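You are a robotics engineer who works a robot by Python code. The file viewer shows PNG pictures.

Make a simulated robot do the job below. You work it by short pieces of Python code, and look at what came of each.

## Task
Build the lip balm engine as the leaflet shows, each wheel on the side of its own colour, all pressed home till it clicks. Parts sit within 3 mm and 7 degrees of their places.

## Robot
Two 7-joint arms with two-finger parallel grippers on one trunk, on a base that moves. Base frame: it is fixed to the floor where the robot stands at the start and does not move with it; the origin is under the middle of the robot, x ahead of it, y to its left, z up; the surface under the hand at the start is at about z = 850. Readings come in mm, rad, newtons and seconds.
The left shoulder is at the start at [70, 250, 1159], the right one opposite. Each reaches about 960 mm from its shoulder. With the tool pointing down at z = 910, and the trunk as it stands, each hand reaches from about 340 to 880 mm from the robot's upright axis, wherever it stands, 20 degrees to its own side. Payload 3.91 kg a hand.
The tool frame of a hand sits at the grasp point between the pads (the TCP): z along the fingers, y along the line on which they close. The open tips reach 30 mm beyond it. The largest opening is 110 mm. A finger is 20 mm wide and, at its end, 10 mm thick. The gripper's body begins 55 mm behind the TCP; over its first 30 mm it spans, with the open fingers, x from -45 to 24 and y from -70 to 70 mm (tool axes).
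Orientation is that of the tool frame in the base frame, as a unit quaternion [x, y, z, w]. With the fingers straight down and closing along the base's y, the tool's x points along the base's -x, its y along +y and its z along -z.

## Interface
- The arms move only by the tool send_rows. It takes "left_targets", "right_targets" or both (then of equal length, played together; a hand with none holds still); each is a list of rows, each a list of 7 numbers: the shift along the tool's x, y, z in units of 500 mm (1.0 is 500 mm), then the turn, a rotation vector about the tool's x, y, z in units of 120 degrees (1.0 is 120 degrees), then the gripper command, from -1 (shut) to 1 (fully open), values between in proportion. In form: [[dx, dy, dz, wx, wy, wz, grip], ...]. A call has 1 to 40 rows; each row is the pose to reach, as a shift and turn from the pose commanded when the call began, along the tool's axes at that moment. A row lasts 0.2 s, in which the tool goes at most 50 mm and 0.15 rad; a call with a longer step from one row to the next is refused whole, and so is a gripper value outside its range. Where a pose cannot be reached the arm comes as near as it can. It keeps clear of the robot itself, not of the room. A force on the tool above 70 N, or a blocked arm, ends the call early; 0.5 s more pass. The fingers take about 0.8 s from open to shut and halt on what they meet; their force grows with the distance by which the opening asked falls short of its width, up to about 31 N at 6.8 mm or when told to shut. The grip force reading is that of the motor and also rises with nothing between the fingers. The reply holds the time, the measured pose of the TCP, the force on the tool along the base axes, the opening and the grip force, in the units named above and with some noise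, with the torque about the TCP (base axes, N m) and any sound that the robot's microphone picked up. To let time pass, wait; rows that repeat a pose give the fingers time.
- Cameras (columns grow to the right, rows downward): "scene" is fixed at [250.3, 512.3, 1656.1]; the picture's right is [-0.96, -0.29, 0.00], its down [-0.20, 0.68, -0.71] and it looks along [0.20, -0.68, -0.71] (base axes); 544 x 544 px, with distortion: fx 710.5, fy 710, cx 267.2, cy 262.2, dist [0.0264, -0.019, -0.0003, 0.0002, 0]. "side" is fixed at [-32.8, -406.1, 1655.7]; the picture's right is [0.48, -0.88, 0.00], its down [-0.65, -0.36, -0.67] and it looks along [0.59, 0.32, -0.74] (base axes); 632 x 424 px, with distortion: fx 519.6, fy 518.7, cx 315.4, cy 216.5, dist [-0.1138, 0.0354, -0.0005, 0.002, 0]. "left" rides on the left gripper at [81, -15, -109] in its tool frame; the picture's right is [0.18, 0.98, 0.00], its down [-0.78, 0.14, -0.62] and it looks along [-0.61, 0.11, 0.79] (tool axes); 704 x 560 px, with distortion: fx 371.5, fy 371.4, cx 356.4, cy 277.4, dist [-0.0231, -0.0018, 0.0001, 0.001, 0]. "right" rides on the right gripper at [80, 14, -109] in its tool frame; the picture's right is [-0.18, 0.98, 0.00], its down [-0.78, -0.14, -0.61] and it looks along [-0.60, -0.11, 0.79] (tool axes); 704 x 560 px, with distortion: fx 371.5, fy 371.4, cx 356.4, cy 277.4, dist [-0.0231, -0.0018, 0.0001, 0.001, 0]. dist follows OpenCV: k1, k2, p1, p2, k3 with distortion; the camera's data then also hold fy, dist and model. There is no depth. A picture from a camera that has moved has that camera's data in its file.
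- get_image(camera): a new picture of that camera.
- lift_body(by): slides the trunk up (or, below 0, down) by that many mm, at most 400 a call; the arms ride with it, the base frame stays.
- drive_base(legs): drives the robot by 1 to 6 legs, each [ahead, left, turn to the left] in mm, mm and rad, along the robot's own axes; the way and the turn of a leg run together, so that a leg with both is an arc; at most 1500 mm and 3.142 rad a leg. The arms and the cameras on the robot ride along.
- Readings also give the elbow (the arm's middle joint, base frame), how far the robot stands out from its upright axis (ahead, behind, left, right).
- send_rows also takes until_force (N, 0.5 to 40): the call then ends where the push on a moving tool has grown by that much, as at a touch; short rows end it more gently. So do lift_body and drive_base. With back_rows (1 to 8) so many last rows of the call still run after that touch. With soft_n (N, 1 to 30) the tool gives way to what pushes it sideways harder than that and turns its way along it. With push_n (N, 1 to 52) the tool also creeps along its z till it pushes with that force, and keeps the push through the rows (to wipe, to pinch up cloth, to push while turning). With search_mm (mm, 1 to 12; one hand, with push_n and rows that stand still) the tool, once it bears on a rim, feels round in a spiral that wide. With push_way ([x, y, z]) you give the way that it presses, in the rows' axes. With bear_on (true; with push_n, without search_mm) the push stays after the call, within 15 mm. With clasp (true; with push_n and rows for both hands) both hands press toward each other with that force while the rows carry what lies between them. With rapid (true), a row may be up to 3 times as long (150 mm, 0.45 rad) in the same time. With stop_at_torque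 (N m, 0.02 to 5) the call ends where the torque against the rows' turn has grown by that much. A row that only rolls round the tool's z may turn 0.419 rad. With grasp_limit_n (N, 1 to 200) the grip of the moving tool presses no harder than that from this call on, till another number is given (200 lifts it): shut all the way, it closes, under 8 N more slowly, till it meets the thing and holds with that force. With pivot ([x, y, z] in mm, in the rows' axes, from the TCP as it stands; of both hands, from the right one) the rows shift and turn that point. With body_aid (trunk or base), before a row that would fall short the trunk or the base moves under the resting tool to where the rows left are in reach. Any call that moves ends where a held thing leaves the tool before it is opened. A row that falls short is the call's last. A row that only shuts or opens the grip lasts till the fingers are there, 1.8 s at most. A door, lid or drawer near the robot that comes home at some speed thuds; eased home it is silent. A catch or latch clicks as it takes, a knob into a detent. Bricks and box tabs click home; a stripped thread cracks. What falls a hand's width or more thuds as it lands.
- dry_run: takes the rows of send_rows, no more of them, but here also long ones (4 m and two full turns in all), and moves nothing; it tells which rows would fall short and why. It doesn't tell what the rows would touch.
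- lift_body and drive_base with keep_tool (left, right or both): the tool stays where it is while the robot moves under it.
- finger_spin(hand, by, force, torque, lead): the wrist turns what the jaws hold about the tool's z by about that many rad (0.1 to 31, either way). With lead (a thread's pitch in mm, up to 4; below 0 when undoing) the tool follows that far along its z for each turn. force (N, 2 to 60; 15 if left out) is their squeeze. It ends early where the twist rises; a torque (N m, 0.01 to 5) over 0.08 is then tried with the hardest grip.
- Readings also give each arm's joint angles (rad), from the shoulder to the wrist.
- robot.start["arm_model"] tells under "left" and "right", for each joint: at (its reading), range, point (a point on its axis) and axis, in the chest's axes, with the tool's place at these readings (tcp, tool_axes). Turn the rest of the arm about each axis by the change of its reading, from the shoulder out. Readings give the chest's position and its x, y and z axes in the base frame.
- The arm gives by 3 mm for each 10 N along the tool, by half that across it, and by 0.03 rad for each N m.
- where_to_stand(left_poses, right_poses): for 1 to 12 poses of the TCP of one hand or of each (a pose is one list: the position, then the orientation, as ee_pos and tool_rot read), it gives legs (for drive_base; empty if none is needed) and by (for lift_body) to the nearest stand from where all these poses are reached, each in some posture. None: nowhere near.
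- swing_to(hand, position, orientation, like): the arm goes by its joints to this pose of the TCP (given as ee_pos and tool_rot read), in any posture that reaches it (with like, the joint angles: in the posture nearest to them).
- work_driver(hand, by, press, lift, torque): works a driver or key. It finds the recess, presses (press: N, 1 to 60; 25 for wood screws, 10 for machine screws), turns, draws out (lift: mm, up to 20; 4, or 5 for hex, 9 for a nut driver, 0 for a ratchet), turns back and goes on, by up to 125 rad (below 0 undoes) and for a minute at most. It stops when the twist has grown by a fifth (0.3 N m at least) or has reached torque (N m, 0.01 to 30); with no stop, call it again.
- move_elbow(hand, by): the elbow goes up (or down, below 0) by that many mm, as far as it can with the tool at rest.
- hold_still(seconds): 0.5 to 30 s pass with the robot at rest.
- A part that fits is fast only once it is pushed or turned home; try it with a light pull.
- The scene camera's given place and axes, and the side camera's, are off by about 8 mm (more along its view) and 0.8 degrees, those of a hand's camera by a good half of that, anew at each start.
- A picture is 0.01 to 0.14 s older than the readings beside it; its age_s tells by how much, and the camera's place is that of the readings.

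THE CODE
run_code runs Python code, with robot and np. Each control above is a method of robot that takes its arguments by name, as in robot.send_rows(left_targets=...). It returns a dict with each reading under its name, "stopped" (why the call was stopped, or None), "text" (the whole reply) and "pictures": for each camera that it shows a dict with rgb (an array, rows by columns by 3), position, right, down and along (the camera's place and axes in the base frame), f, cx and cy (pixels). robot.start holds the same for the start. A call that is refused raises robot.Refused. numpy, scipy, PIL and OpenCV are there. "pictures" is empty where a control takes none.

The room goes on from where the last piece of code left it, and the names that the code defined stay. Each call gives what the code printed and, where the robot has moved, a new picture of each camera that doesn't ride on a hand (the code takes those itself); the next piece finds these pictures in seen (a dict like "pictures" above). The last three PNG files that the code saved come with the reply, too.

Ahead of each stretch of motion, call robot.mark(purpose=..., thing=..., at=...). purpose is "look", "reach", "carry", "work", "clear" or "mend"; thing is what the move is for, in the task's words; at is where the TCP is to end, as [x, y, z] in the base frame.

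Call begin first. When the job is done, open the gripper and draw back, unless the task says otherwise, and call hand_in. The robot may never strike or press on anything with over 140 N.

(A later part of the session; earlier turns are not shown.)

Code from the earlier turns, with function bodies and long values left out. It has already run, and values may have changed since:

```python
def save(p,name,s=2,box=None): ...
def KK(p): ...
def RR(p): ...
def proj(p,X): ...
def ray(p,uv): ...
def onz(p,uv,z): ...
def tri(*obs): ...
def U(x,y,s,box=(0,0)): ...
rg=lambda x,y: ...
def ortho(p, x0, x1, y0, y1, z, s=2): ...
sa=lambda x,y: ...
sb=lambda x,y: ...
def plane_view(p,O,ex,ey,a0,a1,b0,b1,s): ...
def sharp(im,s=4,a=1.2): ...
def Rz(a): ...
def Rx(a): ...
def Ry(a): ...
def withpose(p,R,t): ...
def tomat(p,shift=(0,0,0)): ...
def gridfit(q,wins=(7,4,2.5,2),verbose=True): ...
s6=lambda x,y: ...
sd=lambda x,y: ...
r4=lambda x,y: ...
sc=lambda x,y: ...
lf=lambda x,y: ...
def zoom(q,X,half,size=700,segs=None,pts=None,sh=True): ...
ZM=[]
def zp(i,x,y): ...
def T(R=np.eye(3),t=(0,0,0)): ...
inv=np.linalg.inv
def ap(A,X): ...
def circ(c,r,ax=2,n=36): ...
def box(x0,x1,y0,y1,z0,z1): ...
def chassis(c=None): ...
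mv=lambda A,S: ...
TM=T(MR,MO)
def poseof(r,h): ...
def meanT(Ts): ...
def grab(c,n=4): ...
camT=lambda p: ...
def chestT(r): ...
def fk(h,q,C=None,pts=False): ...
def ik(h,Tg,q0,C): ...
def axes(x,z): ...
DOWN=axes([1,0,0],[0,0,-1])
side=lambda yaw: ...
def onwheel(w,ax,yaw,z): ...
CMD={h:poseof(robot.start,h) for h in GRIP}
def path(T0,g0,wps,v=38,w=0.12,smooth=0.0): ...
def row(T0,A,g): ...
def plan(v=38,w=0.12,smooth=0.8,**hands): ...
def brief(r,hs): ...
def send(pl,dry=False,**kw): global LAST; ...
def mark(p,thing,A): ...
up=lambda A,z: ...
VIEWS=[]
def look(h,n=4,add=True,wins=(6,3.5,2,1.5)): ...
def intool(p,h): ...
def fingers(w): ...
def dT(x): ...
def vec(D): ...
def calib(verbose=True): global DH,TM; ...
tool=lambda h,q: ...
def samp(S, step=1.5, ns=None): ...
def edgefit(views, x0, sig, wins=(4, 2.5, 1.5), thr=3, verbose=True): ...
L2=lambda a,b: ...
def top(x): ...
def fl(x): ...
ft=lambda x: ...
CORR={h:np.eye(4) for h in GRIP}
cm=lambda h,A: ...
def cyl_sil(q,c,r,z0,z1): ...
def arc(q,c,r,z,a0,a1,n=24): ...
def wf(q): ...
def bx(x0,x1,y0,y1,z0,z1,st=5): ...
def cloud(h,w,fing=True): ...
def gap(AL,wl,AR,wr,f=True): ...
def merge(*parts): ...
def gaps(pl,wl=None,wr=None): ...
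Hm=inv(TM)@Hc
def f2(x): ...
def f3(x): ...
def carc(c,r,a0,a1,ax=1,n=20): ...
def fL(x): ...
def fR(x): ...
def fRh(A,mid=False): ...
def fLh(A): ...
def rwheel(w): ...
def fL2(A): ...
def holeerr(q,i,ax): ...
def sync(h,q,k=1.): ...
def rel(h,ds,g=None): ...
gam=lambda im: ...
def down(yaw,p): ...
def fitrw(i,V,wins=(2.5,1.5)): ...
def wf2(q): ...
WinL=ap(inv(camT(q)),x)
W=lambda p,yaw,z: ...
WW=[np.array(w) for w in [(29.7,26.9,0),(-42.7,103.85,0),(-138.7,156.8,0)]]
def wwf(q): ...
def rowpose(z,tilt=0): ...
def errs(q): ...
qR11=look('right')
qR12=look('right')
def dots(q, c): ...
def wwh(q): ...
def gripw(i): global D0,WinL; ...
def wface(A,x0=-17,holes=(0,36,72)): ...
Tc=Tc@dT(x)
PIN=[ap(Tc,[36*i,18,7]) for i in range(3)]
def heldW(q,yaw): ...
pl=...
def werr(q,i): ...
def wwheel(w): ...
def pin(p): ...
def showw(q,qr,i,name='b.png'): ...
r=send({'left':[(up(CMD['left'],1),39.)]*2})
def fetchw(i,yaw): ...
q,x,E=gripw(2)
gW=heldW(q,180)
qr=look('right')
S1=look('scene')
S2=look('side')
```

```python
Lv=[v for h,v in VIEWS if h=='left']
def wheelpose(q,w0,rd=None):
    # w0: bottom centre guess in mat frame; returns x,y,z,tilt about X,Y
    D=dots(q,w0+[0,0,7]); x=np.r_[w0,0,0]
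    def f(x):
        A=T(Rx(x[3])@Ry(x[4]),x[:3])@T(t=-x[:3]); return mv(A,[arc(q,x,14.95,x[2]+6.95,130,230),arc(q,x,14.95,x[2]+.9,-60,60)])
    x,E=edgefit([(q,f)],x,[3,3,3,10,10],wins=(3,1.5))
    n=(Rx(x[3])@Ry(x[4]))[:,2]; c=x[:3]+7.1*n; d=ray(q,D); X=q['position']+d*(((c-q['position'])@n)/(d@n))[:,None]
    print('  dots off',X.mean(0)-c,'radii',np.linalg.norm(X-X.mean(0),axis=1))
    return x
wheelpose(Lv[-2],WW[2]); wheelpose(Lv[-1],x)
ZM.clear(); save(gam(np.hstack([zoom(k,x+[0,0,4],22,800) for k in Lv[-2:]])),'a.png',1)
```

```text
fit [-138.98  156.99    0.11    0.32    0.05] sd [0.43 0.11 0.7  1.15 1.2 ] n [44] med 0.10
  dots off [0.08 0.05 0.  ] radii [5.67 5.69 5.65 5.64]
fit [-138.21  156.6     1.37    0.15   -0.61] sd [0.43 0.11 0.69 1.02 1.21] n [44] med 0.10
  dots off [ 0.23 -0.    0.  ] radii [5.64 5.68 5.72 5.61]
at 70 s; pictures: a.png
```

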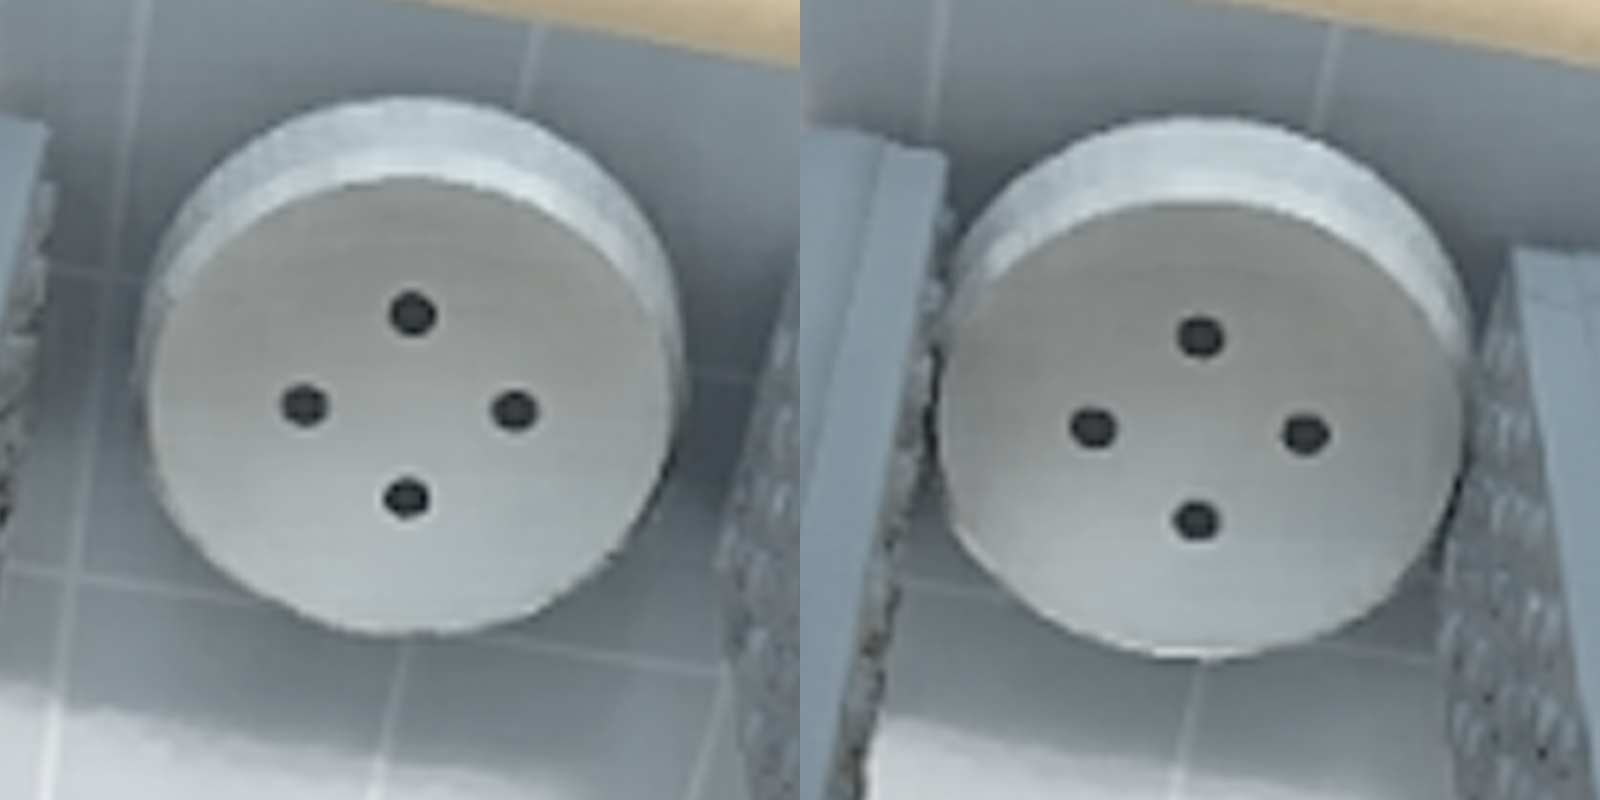

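```python
def wmodel(q,x,rt=13.9,zt=8.):
    A=T(Rx(x[3])@Ry(x[4]),x[:3])@T(t=-np.array(x[:3])); D=onz(q,dots(q,np.array(XG)+[0,0,7]),XG[2]+7.1) if False else None
    S=[arc(q,x,14.95,x[2]+6.95,130,230),arc(q,x,14.95,x[2]+.9,-60,60),arc(q,x,rt,x[2]+zt,-45,45)]
    for k in range(4):
        a=np.radians(x[5]+90*k); S.append(carc([x[0]+5.657*np.cos(a),x[1]+5.657*np.sin(a),x[2]+ZD],x[6],0,390,2,15))
    return mv(A,S)
def dang(q,w):
    D=onz(q,dots(q,w+[0,0,7]),w[2]+7.1); d=D[0]-D.mean(0); return np.degrees(np.arctan2(d[1],d[0]))
ZD=7.2
k=Lv[-2]; y,E=edgefit([(k,lambda x:wmodel(k,x,x[7]))],[*WW[2],0,0,dang(k,WW[2]),1.3,13.9],[3,3,.01,.01,.01,10,1,1],wins=(2,1.5)); RT=y[7]
for k,w in [(Lv[-2],WW[2]),(Lv[-1],x)]:
    y,E=edgefit([(k,lambda x:wmodel(k,x,RT))],[*w,0,0,dang(k,w),1.3],[5,5,5,20,20,10,1],wins=(2,1.5,1))
```

```text
fit [-138.89  157.      0.     -0.     -0.   -171.49    1.28   13.94] sd [0.03 0.03 0.01 0.01 0.01 0.36 0.02 0.05] n [118] med 0.10
fit [-139.07  156.96    0.28   -0.18    0.18 -171.45    1.28] sd [0.19 0.08 0.31 0.53 0.33 0.38 0.02] n [118] med 0.10
fit [-138.69  156.53    2.16    0.16    0.65 -171.5     1.27] sd [0.18 0.07 0.29 0.44 0.31 0.38 0.02] n [118] med 0.09
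at 70 s; pictures: none, as the robot has not moved
```

```python
def refit(q,yaw):
    global WinL,gW
    w=ap(camT(q),WinL); y,E=edgefit([(q,lambda x:wmodel(q,x,RT))],[*w,0,0,dang(q,w),1.28],[5,5,5,20,20,10,1],wins=(2,1.5,1))
    print('change',y[:3]-w,'in tool',ap(inv(tool('left',q)),y[:3])); return y
q=Lv[-1]; WinL=ap(inv(camT(q)),np.array([-138.55,156.56,1.9])); gW=heldW(q,180)
def carryw(i,yaw=136):
    pl=plan(v=30,left=[(up(CMD['left'],35),None),(W(PIN[2]+[-35,50,0],yaw+8,72),None),(W(PIN[i],yaw,70),None),(W(PIN[i],yaw,54),None)])
    pl['left'].insert(0,(up(CMD['left'],4),0.))
    mark('carry','white wheel',W(PIN[i],yaw,45)); return send(pl)
r=carryw(1)
q=look('left'); werr(q,1); sync('left',q,.8); qr=look('right'); y=refit(q,136); showw(q,qr,1)
```

```text
t 73.3 stopped: None {"left joints allow a turn about the tool's z of": [0.349, -5.76]}
  left mat [  15.81 -136.56   80.98] F [-0.7, 0.1, 0.3] Tq [-0.01, -0.01, 0.02] w 28.8 gf 31.8 err [1.66 0.31 0.96] [-0.03 -0.13  0.  ]
grid n 479 med px 0.044 inl 0.96 [-47.97 -90.14 191.66]
left vs predicted [ 0.21 -1.42  1.32] [0.07 0.04 0.01]
wheel-pin [ 0.97  2.17 52.07] slip px [-0.01 -0.01]
left corr [-0.41 -1.47  1.11  0.07 -0.02 -0.06]
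grid n 367 med px 0.065 inl 0.98 [ -82.41 -368.    186.81]
right vs predicted [-0.02  0.92 -0.28] [-0.    0.04  0.05]
fit [  15.18 -135.69   52.27    0.25    0.44  144.16    1.28] sd [0.17 0.13 0.32 0.45 0.45 0.39 0.03] n [116] med 0.10
change [-0.14  0.03  0.21] in tool [ 0.03 -0.12 28.47]
at 73 s; pictures: scene, side, b.png
```

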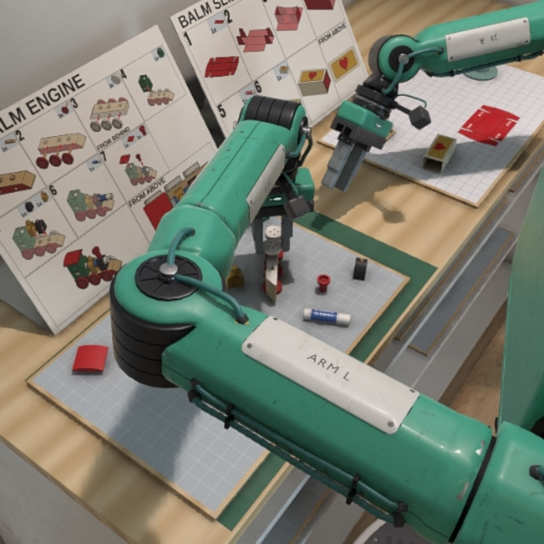

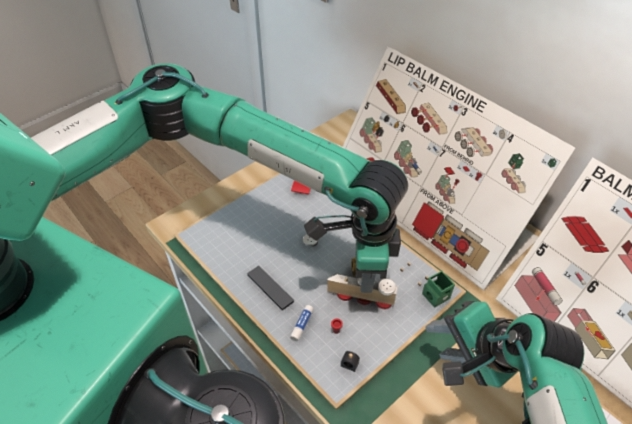

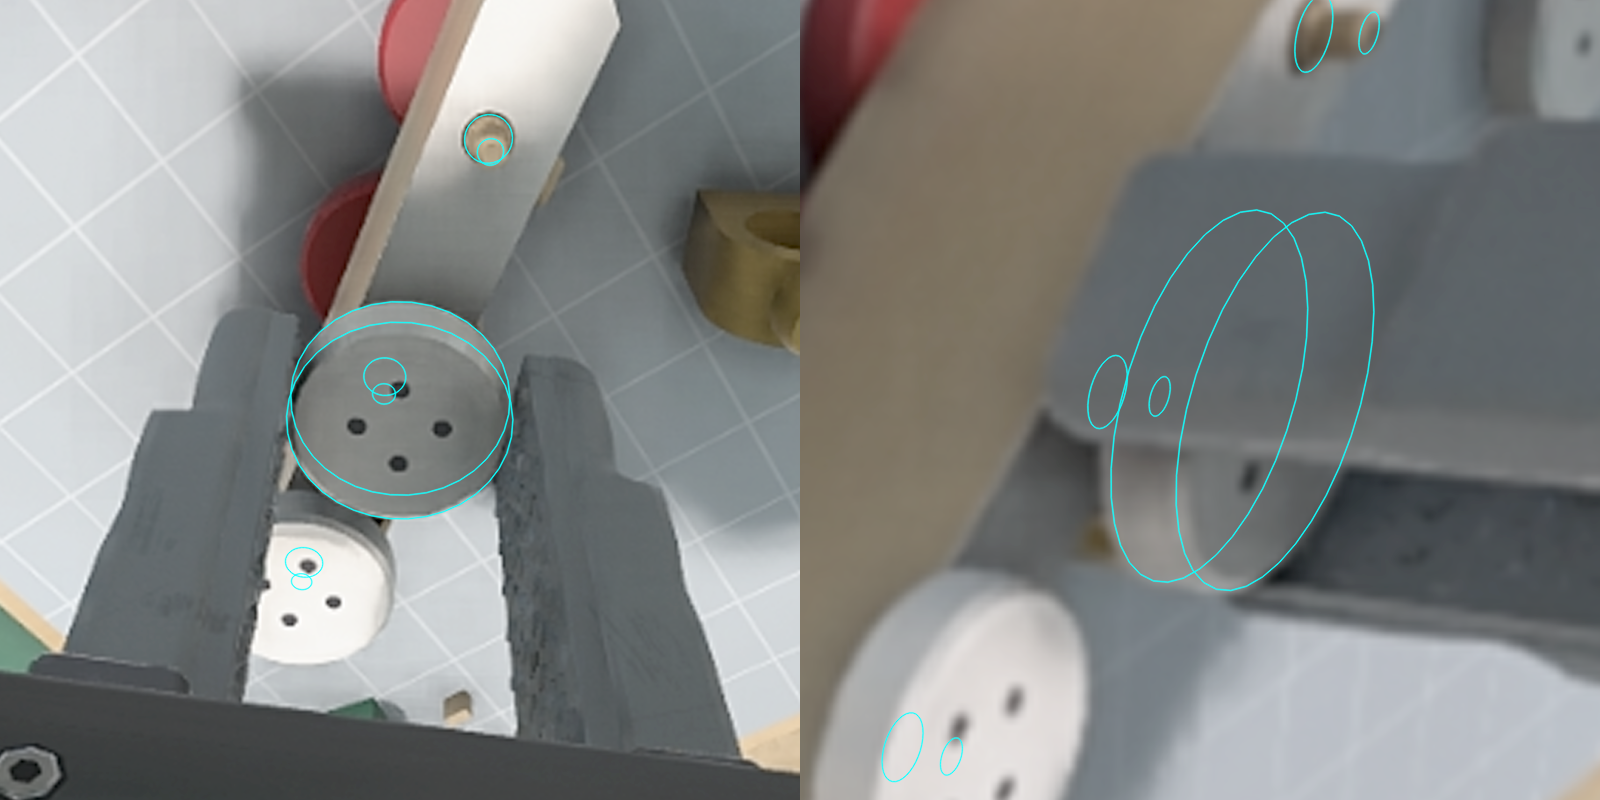

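```python
w=ap(camT(q),WinL); D=dots(q,w+[0,0,7]); far=D[np.argmax(D[:,1])]
g=np.asarray(qr['rgb']).mean(2); u=np.array(zp(1,449,478)[1]); Y,X=np.mgrid[:g.shape[0],:g.shape[1]]; m=np.hypot(X-u[0],Y-u[1])<3; ww=np.clip(np.median(g[m])-g-2,0,99)*m; u2=np.array([(ww*X).sum(),(ww*Y).sum()])/ww.sum(); print(u,u2)
Xd,res=tri((q,far),(qr,u2)); print(Xd,res,'bottom z',Xd[2]-7.2,'model',w[2])
ZM.clear(); save(gam(zoom(qr,w,25,900)*1.6).clip(0,255),'a.png',1)
```

```text
[552.11 108.64] [552.23 108.47]
[  20.02 -139.17   59.11] [0.01 0.01] bottom z 51.91195047317656 model 52.0688967513297
at 73 s; pictures: a.png
```

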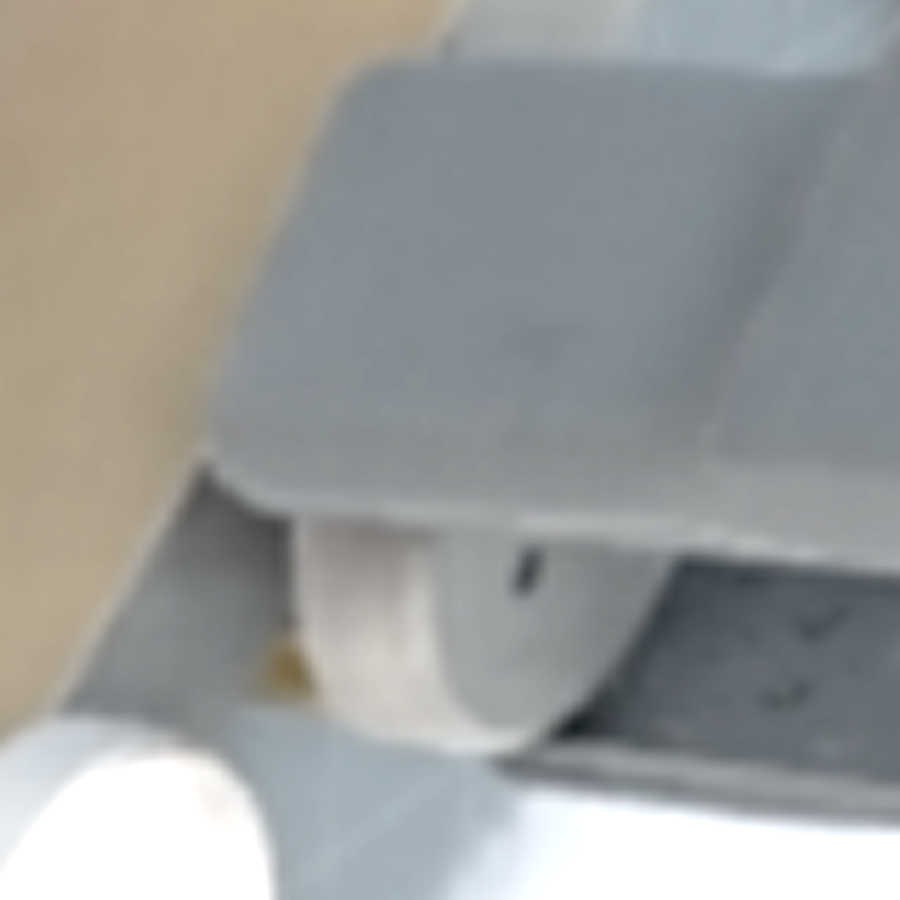

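```python
def pressw(i,yaw=136):
    mark('work','white wheel',W(PIN[i],yaw,44.5))
    r=send(plan(v=3,left=[(W(PIN[i],yaw,51.5),None)]))
    q=look('left'); werr(q,i); sync('left',q,.5)
    r=send({'left':[(W(PIN[i],yaw,z),0.) for z in [50.7,49.9,49,48.2,47.4,46.5,45.5,44.5,43.5,42.5]]},until_force=7)
    q=look('left'); e=werr(q,i); qr=look('right'); showw(q,qr,i); return r,q,e
r,q,e=pressw(1)
```

```text
t 74.0 stopped: None {"left joints allow a turn about the tool's z of": [0.349, -5.76]}
  left mat [  13.66 -138.28   79.98] F [0.0, 0.0, 0.2] Tq [-0.01, 0.04, 0.0] w 28.8 gf 30.8 err [0.31 0.85 0.91] [ 0.06 -0.09  0.22]
grid n 466 med px 0.041 inl 0.96 [-48.64 -93.72 191.65]
left vs predicted [ 0.95 -0.62  0.02] [0.   0.06 0.13]
wheel-pin [ 0.49 -0.69 51.91] slip px [ 0.02 -0.01]
left corr [-0.01 -1.38  1.32  0.09  0.02  0.07]
t 76.8 stopped: stopped in row 10 (left hand): the force on the tool changed by as much as was asked; the commanded pose now lies on the row's line, as far along as the tool got {"left joints allow a turn about the tool's z of": [0.349, -5.76], 'heard': 'snap', 'stopped in row 10 (left hand)': "the force on the tool changed by as much as was asked; the commanded pose now lies on the row's line, as far along as the tool got"}
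  left mat [  15.04 -139.49   73.78] F [0.5, 0.2, 0.3] Tq [-0.01, -0.03, -0.01] w 28.8 gf 30.8 err [ 1.31 -1.15  3.92] [-0.03 -0.23  0.41]
grid n 448 med px 0.045 inl 0.97 [-49.68 -94.46 185.41]
left vs predicted [ 0.15 -0.53  0.77] [ 0.   -0.03  0.01]
wheel-pin [-0.37 -1.26 45.7 ] slip px [ 0.04 -0.  ]
grid n 372 med px 0.063 inl 0.94 [ -82.41 -368.36  186.62]
right vs predicted [-0.02  0.87 -0.28] [-0.01  0.05  0.05]
at 77 s; pictures: scene, side, b.png
```

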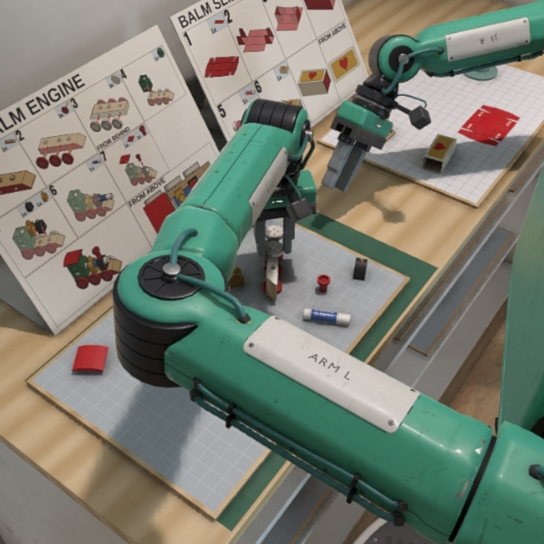

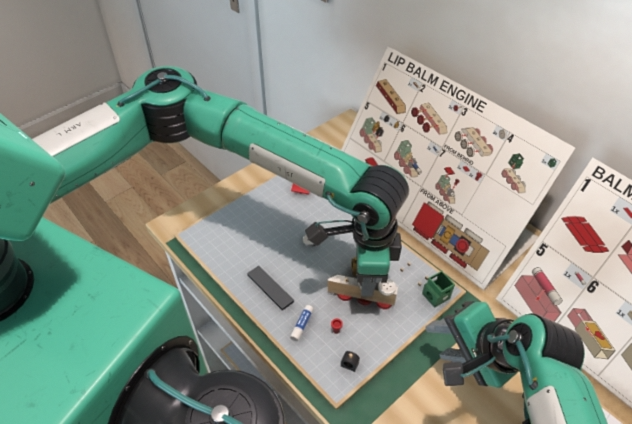

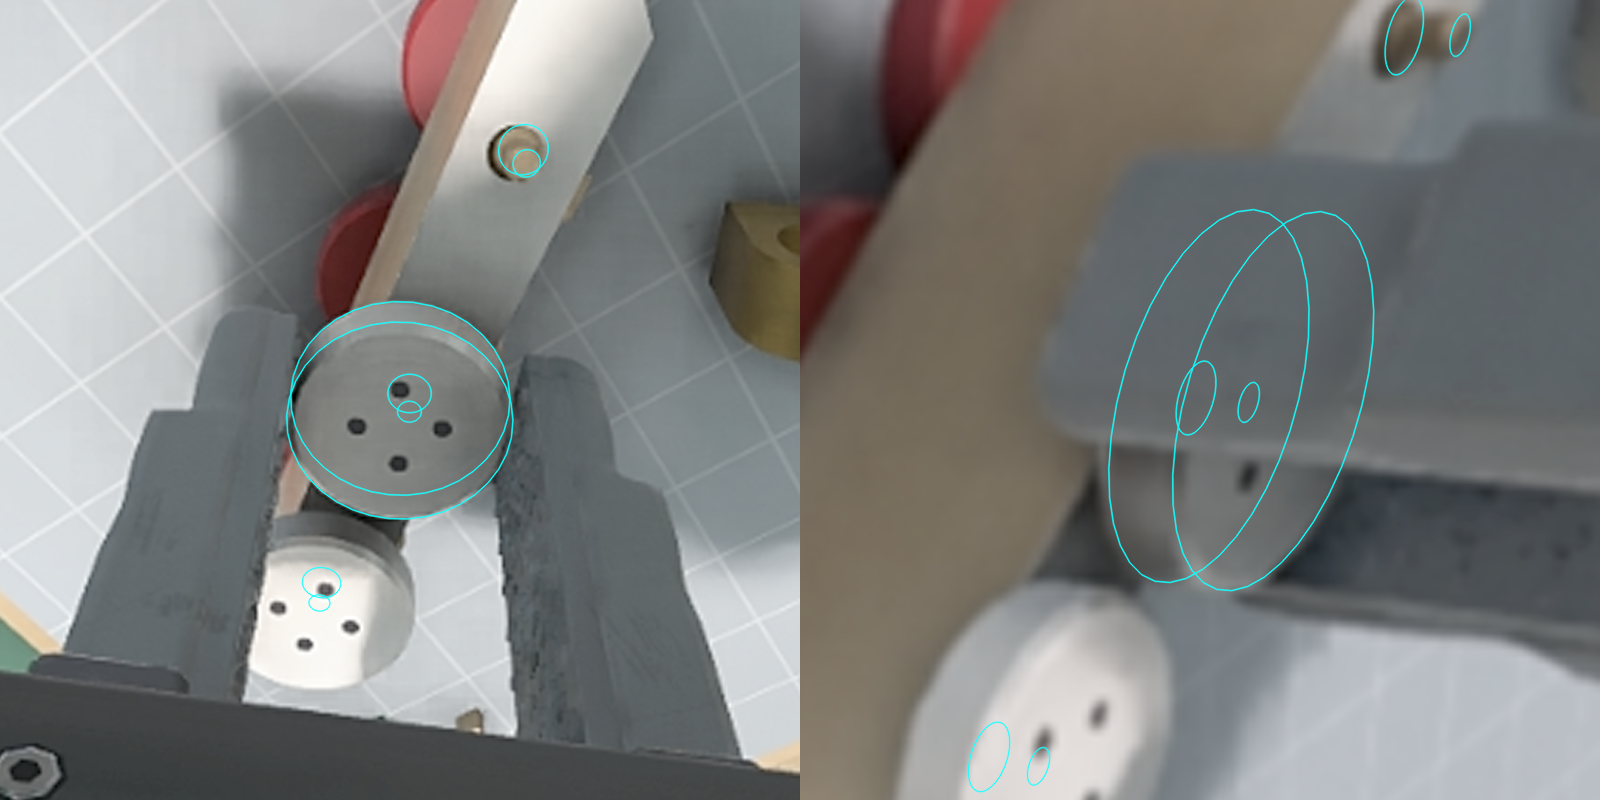

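```python
sync('left',q)
mark('clear','white wheel',up(CMD['left'],30))
r=send({'left':[(CMD['left'],39.)]})
qA=look('left'); sync('left',qA,.5)
fetchw(0,160)
q,x,E=gripw(0); y=refit(q,160)
qr=look('right'); S1=look('scene');S2=look('side')
def pinf(k): return lambda x:[arc(k,x,3.2,44.0,-100,100,16)]+cyl_sil(k,x,2,46,48.5)
x2,E=edgefit([(qA,lambda x:wface(Tc@dT(x),58,(72,))),(qr,lambda x:wface(Tc@dT(x),58,holes=()))],[0]*6,[2,.2,2,.01,.5,.01],wins=(3,1.5))
Tc=Tc@dT(x2); PIN=[ap(Tc,[36*i,18,7]) for i in range(3)]; print(PIN)
ZM.clear(); save(np.hstack([zoom(k,PIN[2]+[0,0,3],12,700,pin(PIN[2])) for k in (qA,qr)]),'b.png',1)
```

```text
left corr [-1.06  0.5   0.6   0.02 -0.01 -0.06]
t 77.5 stopped: None {'left_mean force': [-0.03, 0.02, 0.22], 'right_mean force': [-0.13, 0.23, 0.23], "left joints allow a turn about the tool's z of": [0.349, -5.76]}
  left mat [  14.97 -139.3    75.08] F [0.2, 0.1, 0.2] Tq [0.01, 0.03, 0.0] w 38.9 gf 0.1 err [0.  0.2 1.3] [0.16 0.04 0.  ]
grid n 434 med px 0.042 inl 0.96 [-48.78 -94.37 185.43]
left vs predicted [ 0.04 -0.57  0.51] [-0.03  0.07 -0.05]
left corr [-0.84  0.22  0.56 -0.01 -0.05 -0.06]
every row is in reach
t 79.5 stopped: None {"left joints allow a turn about the tool's z of": [0.524, -5.411]}
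  left mat [30.31 26.4  46.98] F [0.0, -0.1, 0.2] Tq [0.01, -0.02, 0.01] w 38.9 gf 0.0 err [-0.57 -0.43 -0.46] [ 0.14  0.37 -0.18]
grid n 495 med px 0.069 inl 0.91 [-45.8   42.87 159.44]
left vs predicted [ 1.15 -0.22  0.02] [-0.02 -0.02  0.03]
left corr [-0.94  0.16  0.56  0.01 -0.33 -0.27]
fit [29.85 27.09 14.95  6.95  0.9 ] sd [0.04 0.05 0.01 0.01 0.01] n [43] med 0.10
t 80.6 stopped: None {"left joints allow a turn about the tool's z of": [0.524, -5.411]}
  left mat [30.72 26.44 30.18] F [-0.5, 0.1, 0.1] Tq [0.02, -0.01, -0.03] w 38.9 gf 0.1 err [-0.23 -0.43 -0.46] [ 0.34  0.57 -0.39]
grid n 415 med px 0.068 inl 0.88 [-45.03  43.16 142.06]
left vs predicted [-0.29 -0.59 -0.75] [0.06 0.06 0.05]
[-0.44  0.51  0.4  -0.01  0.38  0.3 ]
t 81.2 stopped: None {'left_mean force': [-0.22, -0.15, 0.3], 'right_mean force': [-0.11, 0.18, -0.07], "left joints allow a turn about the tool's z of": [0.524, -5.411]}
  left mat [30.49 26.47 30.28] F [0.7, 0.1, -0.1] Tq [0.0, -0.03, 0.0] w 28.9 gf 31.0 err [-0.43 -0.33 -0.36] [ 0.15  0.4  -0.5 ]
grid n 427 med px 0.062 inl 0.89 [-45.79  43.8  141.76]
left vs predicted [ 0.04 -0.32  0.74] [ 0.07  0.06 -0.07]
left corr [-0.85 -0.02  0.32 -0.12 -0.35 -0.41]
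fit [30.13 27.32  0.  ] sd [0.05 0.11 0.01] n [44] med 0.33
dots [30.25 27.32  7.1 ] in tool [-0.02  0.08 30.72]
fit [ 29.59  27.35   1.17  -0.86  -0.08 -25.44   1.29] sd [0.19 0.07 0.3  0.46 0.34 0.38 0.03] n [118] med 0.10
change [-0.6   0.03  1.17] in tool [ 0.5  -0.08 29.55]
grid n 456 med px 0.065 inl 0.96 [ -82.42 -368.31  186.56]
right vs predicted [-0.14  0.89 -0.33] [-0.02  0.06  0.05]
fit [-0.68 -0.03 -0.29 -0.   -0.09 -0.  ] sd [0.06 0.05 0.14 0.01 0.1  0.01] n [60, 44] med 0.07
[array([  34.58, -168.5 ,   43.65]), array([  14.54, -138.59,   43.66]), array([  -5.49, -108.68,   43.67])]
at 81 s; pictures: scene, side, b.png
```

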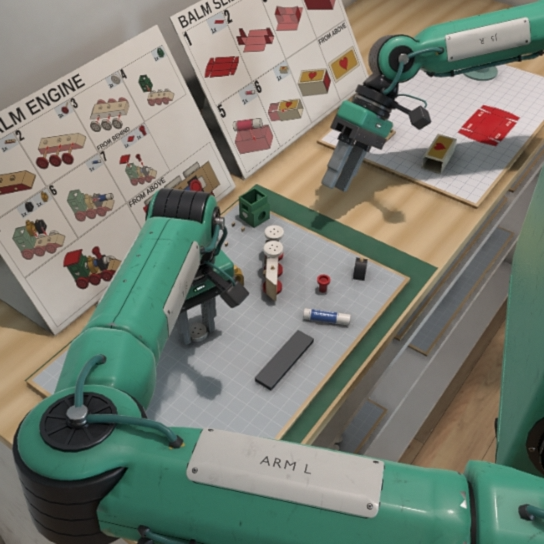

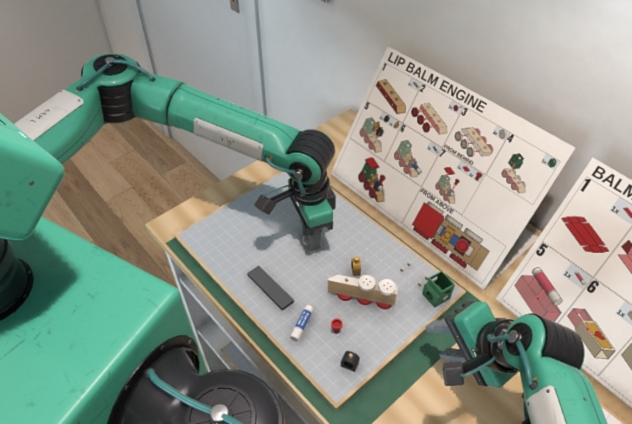

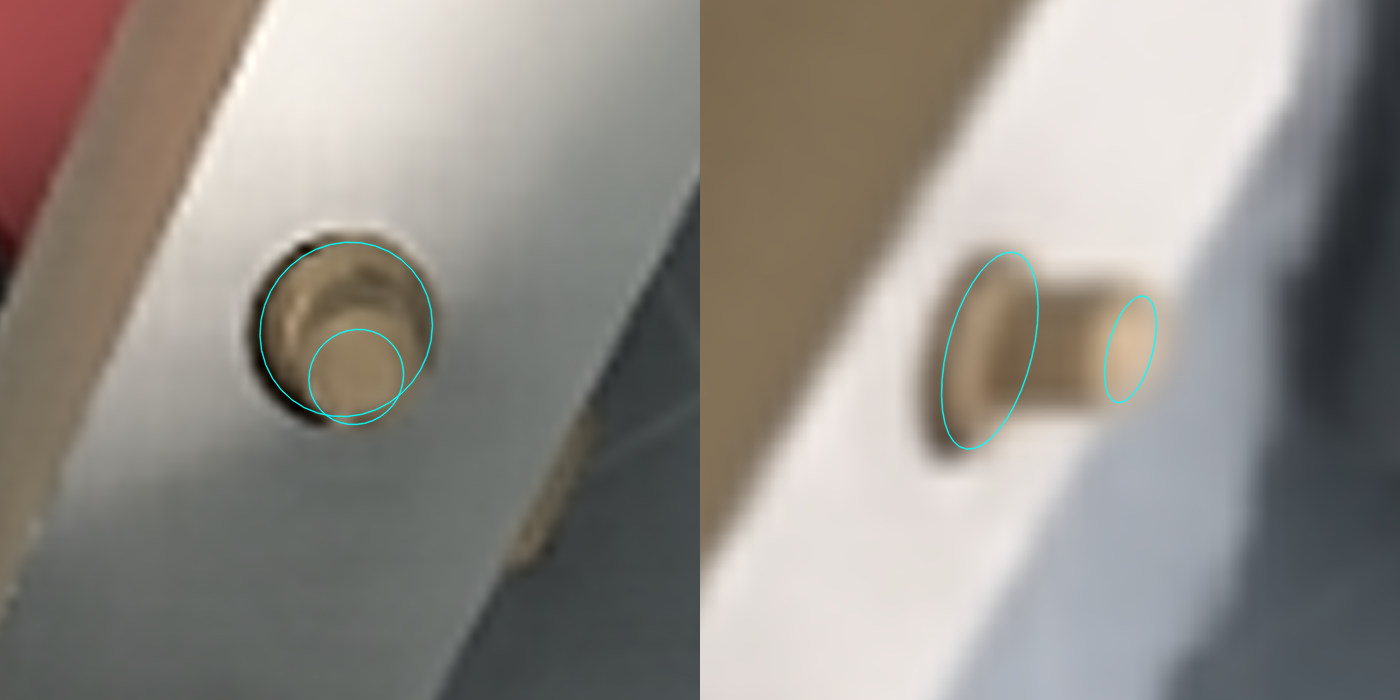

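```python
PIN[2]=PIN[2]+.2*Tc[:3,2]+.1*Tc[:3,0]
w=y[:3]*.8+.2*x; WinL=ap(inv(camT(q)),w); gW=heldW(q,160)
pl=plan(v=28,left=[(up(CMD['left'],50),None),(W(PIN[2]+[8,45,0],144,72),None),(W(PIN[2],136,70),None),(W(PIN[2],136,54),None)])
pl['left'].insert(0,(up(CMD['left'],4),0.))
mark('carry','white wheel',W(PIN[2],136,45)); r=send(pl)
q=look('left'); e=werr(q,2); sync('left',q,.8)
assert abs(e[:2]).max()<4 and r['left_width']>27
r,q,e=pressw(2)
```

```text
t 83.7 stopped: None {"left joints allow a turn about the tool's z of": [0.349, -5.585]}
  left mat [  -4.91 -109.62   83.38] F [0.7, -0.5, -0.1] Tq [0.0, -0.01, -0.02] w 28.9 gf 30.9 err [-0.63 -0.18 -0.09] [ 0.15  0.14 -0.17]
grid n 600 med px 0.048 inl 0.97 [-67.56 -62.05 193.73]
left vs predicted [ 0.68  0.1  -0.8 ] [-0.08  0.09  0.12]
wheel-pin [ 0.67  0.17 53.32] slip px [-0.04 -0.01]
left corr [-0.69 -0.51 -0.22 -0.16 -0.09 -0.33]
t 84.5 stopped: None {"left joints allow a turn about the tool's z of": [0.349, -5.76]}
  left mat [  -5.94 -108.81   80.58] F [0.3, 0.6, -0.7] Tq [0.02, 0.02, -0.03] w 28.9 gf 30.5 err [-0.82  1.   -0.92] [0.34 0.33 0.02]
grid n 598 med px 0.043 inl 0.97 [-67.43 -63.68 192.95]
left vs predicted [ 0.79 -0.88 -0.55] [-0.06  0.01  0.07]
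wheel-pin [-0.12 -0.28 51.75] slip px [-0.05 -0.01]
left corr [-0.56 -0.37 -0.09 -0.15 -0.23 -0.26]
t 86.7 stopped: None {"left joints allow a turn about the tool's z of": [0.349, -5.585], 'heard': 'snap'}
  left mat [  -4.59 -108.44   75.28] F [1.6, -0.1, 5.1] Tq [0.03, -0.08, -0.02] w 28.9 gf 31.4 err [0.5  0.72 2.9 ] [ 0.54  0.07 -0.17]
grid n 576 med px 0.045 inl 0.97 [-67.68 -63.32 186.5 ]
left vs predicted [-0.56 -0.69  0.29] [-0.   -0.06  0.01]
wheel-pin [-0.    0.31 45.39] slip px [-0.04 -0.  ]
grid n 424 med px 0.075 inl 0.95 [ -82.68 -368.26  186.74]
right vs predicted [-0.07  0.94 -0.35] [-0.02  0.05  0.05]
at 87 s; pictures: scene, side, b.png
```

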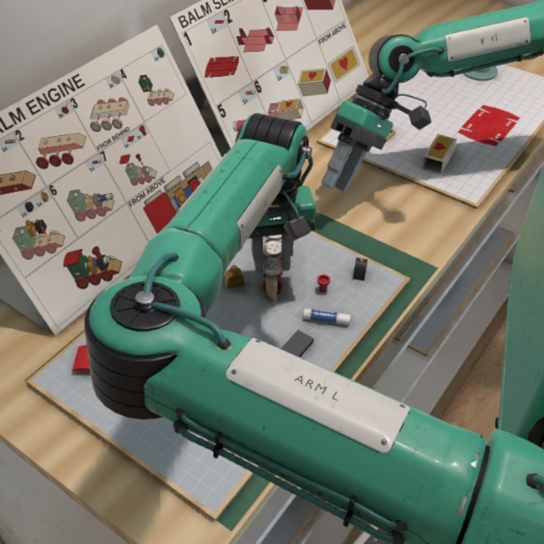

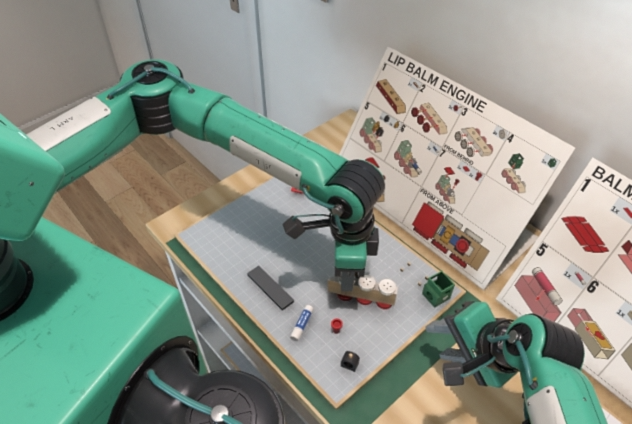

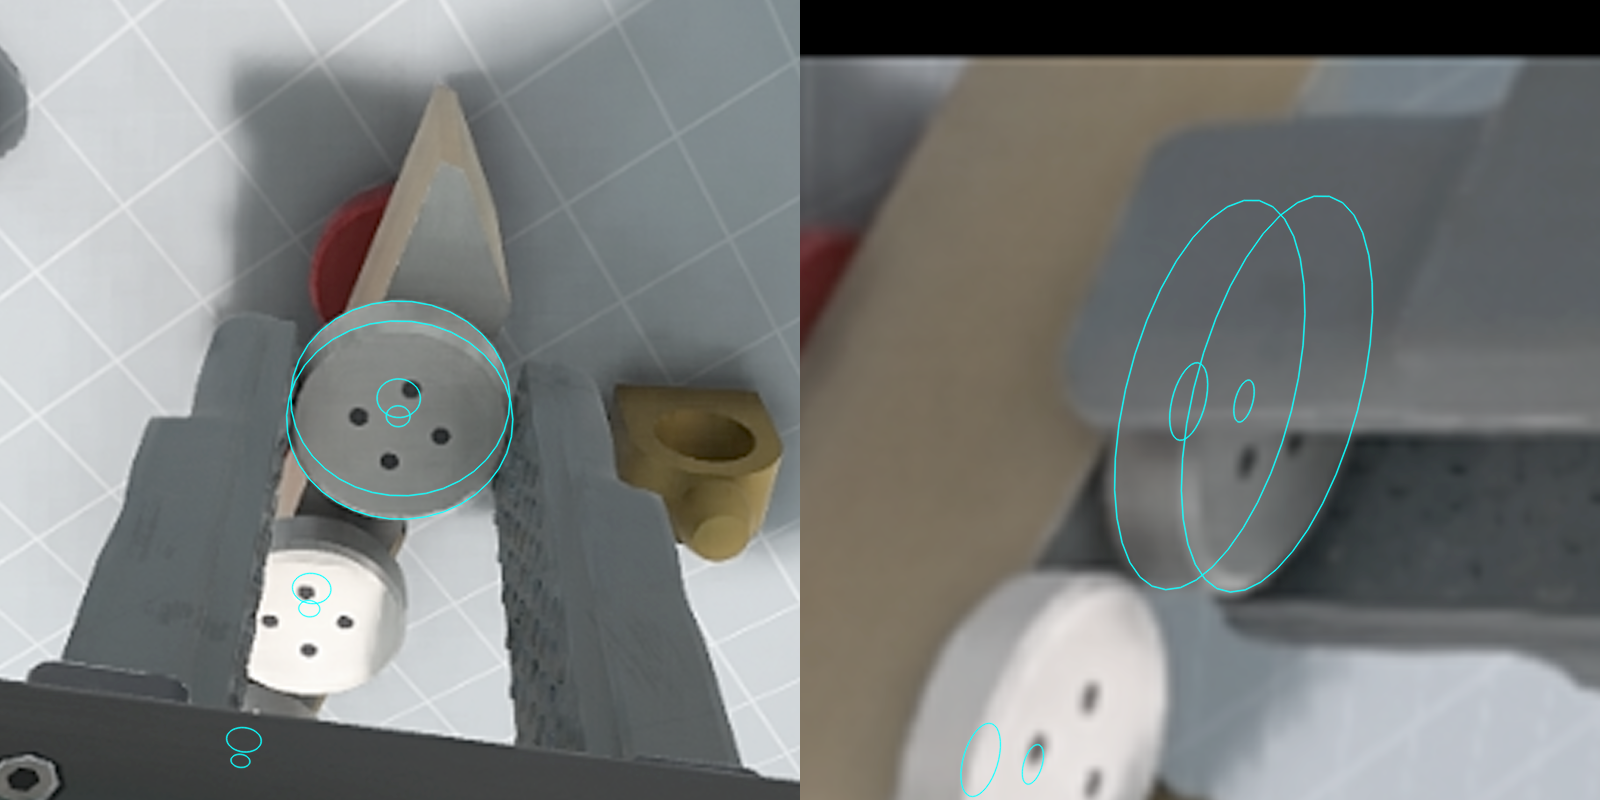

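```python
calib()
gL2=T(DOWN,[54,0,30]); gR2=T(axes([1,0,0],[0,-1,0]),[18,8,7])
print('handover gap',gap(Hm@gL2,64,Hm@gR2,38),gap(Hm@gL2,64,Hm@gR2,38,False))
mark('clear','white wheel',cm('left',Hm@gL2@T(t=[0,0,-60])))
r=send({'left':[(up(CMD['left'],2),39.)]*2})
q=look('left'); sync('left',q,.7); sync('right',qr)
pL=plan(v=34,w=.14,smooth=.5,left=[(up(CMD['left'],35),None),(cm('left',Hm@gL2@T(t=[0,0,-60])),66)])
Tc=T(side(np.degrees(np.arctan2(Tc[1,0],Tc[0,0]))),np.r_[PIN[0][:2],8])@T(t=[0,18,-7])
pR=plan(v=30,right=[(cm('right',up(Tc@gR2,80)),42),(cm('right',up(Tc@gR2,60)),None)])
pl=merge((pL,0),(pR,2)); gaps(pl); send(pl,dry=True)
print([ap(inv(TM)@a@inv(CORR['right']),[0,0,30]).round().tolist() for a,g in pl['right']])
```

```text
x [ 2.22  3.61  1.36 -0.24  0.21 -0.01 -2.28 -1.05 -5.97 -0.36 -0.47 -0.02  1.88  0.59  0.21  0.03 -0.25  0.66 -0.84] rms 0.745894210682674
sd [0.11 0.2  0.25 0.02 0.03 0.03 0.14 0.22 0.27 0.03 0.03 0.03 0.15 0.12 0.28 0.03 0.09 0.12 0.36]
handover gap 12.041594578792296 16.072689910116022
t 87.7 stopped: None {"left joints allow a turn about the tool's z of": [0.349, -5.585]}
  left mat [  -6.65 -106.02   73.39] F [0.1, 0.3, 0.8] Tq [0.01, 0.01, 0.01] w 38.8 gf 0.0 err [-0.6   3.62 -1.5 ] [ 0.23 -0.01  0.09]
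grid n 563 med px 0.045 inl 0.97 [-68.96 -62.24 185.39]
left vs predicted [0.77 0.16 0.84] [0.04 0.03 0.01]
left corr [-1.29 -0.28  0.15 -0.1  -0.09 -0.14]
right corr [ 0.39  4.32 -2.85  0.28  0.07 -0.1 ]
gaps [102, 121, 133, 135, 140, 148, 143, 128, 113, 102, 92, 84, 81]
every row is in reach
[[10.0, -298.0, 66.0], [10.0, -298.0, 66.0], [11.0, -290.0, 67.0], [13.0, -274.0, 68.0], [16.0, -259.0, 70.0], [18.0, -244.0, 71.0], [19.0, -228.0, 73.0], [21.0, -213.0, 75.0], [22.0, -198.0, 77.0], [23.0, -182.0, 79.0], [24.0, -166.0, 82.0], [24.0, -155.0, 77.0], [25.0, -154.0, 64.0]]
at 88 s; pictures: scene, side
```

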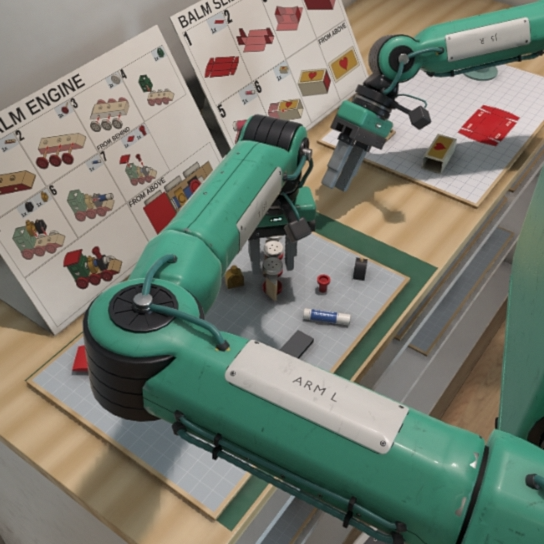

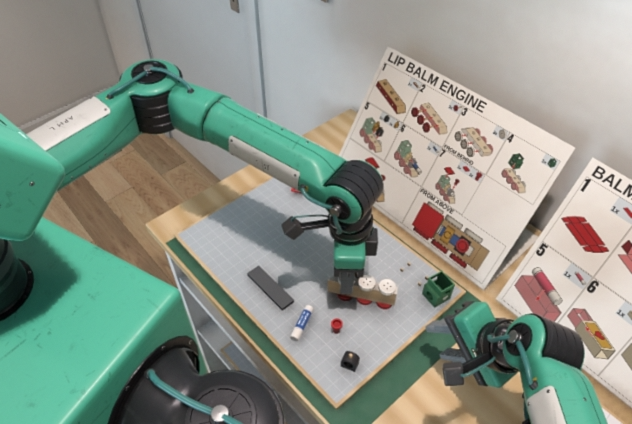

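```python
mark('reach','chassis with wheels',cm('right',Tc@gR2)); r=send(pl)
qR13=look('right'); qL13=look('left'); S1=look('scene');S2=look('side')
WC=[]
for i in range(3):
    w=np.r_[PIN[i][:2],45]
    y,E=edgefit([(k,(lambda k:lambda x:[arc(k,x,14.95,x[2]+6.95,110,250),arc(k,x,13.9,x[2]+8,-50,50)])(k)) for k in (qR13,qL13)],w,[3,3,3],wins=(2,1.5)); 
    print(onz(qR13,dots(qR13,w+[0,0,7]),52.2).mean(0)); WC.append(y)
def wheels(): return [circ([36*i,y,7],15,1) for i in range(3) for y in (-25,-19,20,26)]
ZM.clear(); save(np.hstack([zoom(k,ap(Tc,[40,10,7]),65,850,mv(Tc,chassis()+wheels())) for k in (qR13,qL13)]),'b.png',1)
print(vec(inv(Tc@gR2)@tool('right',qR13)))
```

```text
t 90.8 stopped: None {"left joints allow a turn about the tool's z of": [1.222, -6.283], "right joints allow a turn about the tool's z of": [3.665, -2.269]}
  left mat [-65.3   83.14 179.69] F [0.2, 0.3, 0.0] Tq [-0.01, 0.0, -0.03] w 64.7 gf 0.0 err [0.68 0.66 0.96] [ 0.34  0.33 -0.14]
  right mat [  27.74 -151.9    92.29] F [0.3, 0.1, 0.1] Tq [0.01, 0.02, -0.02] w 42.0 gf 0.1 err [-0.54 -0.96 -4.55] [ 0.1   0.21 -0.14]
grid n 475 med px 0.046 inl 0.99 [ -8.78 -75.35 206.55]
right vs predicted [-1.65  0.91  0.37] [0.02 0.09 0.01]
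grid n 1072 med px 0.063 inl 0.98 [-159.47  122.39  267.22]
left vs predicted [-0.12 -0.61 -0.19] [-0.04  0.   -0.04]
fit [  34.53 -168.09   45.9 ] sd [0.1  0.16 0.2 ] n [42, 31] med 0.16
[  34.64 -168.57   52.2 ]
fit [  14.66 -138.6    45.55] sd [0.08 0.1  0.17] n [36, 31] med 0.19
[  14.67 -138.82   52.2 ]
fit [  -5.58 -108.41   45.58] sd [0.06 0.04 0.12] n [38, 27] med 0.13
[  -5.56 -108.59   52.2 ]
[ -1.05   2.94 -58.71   0.26   0.15  -0.14]
at 91 s; pictures: scene, side, b.png
```

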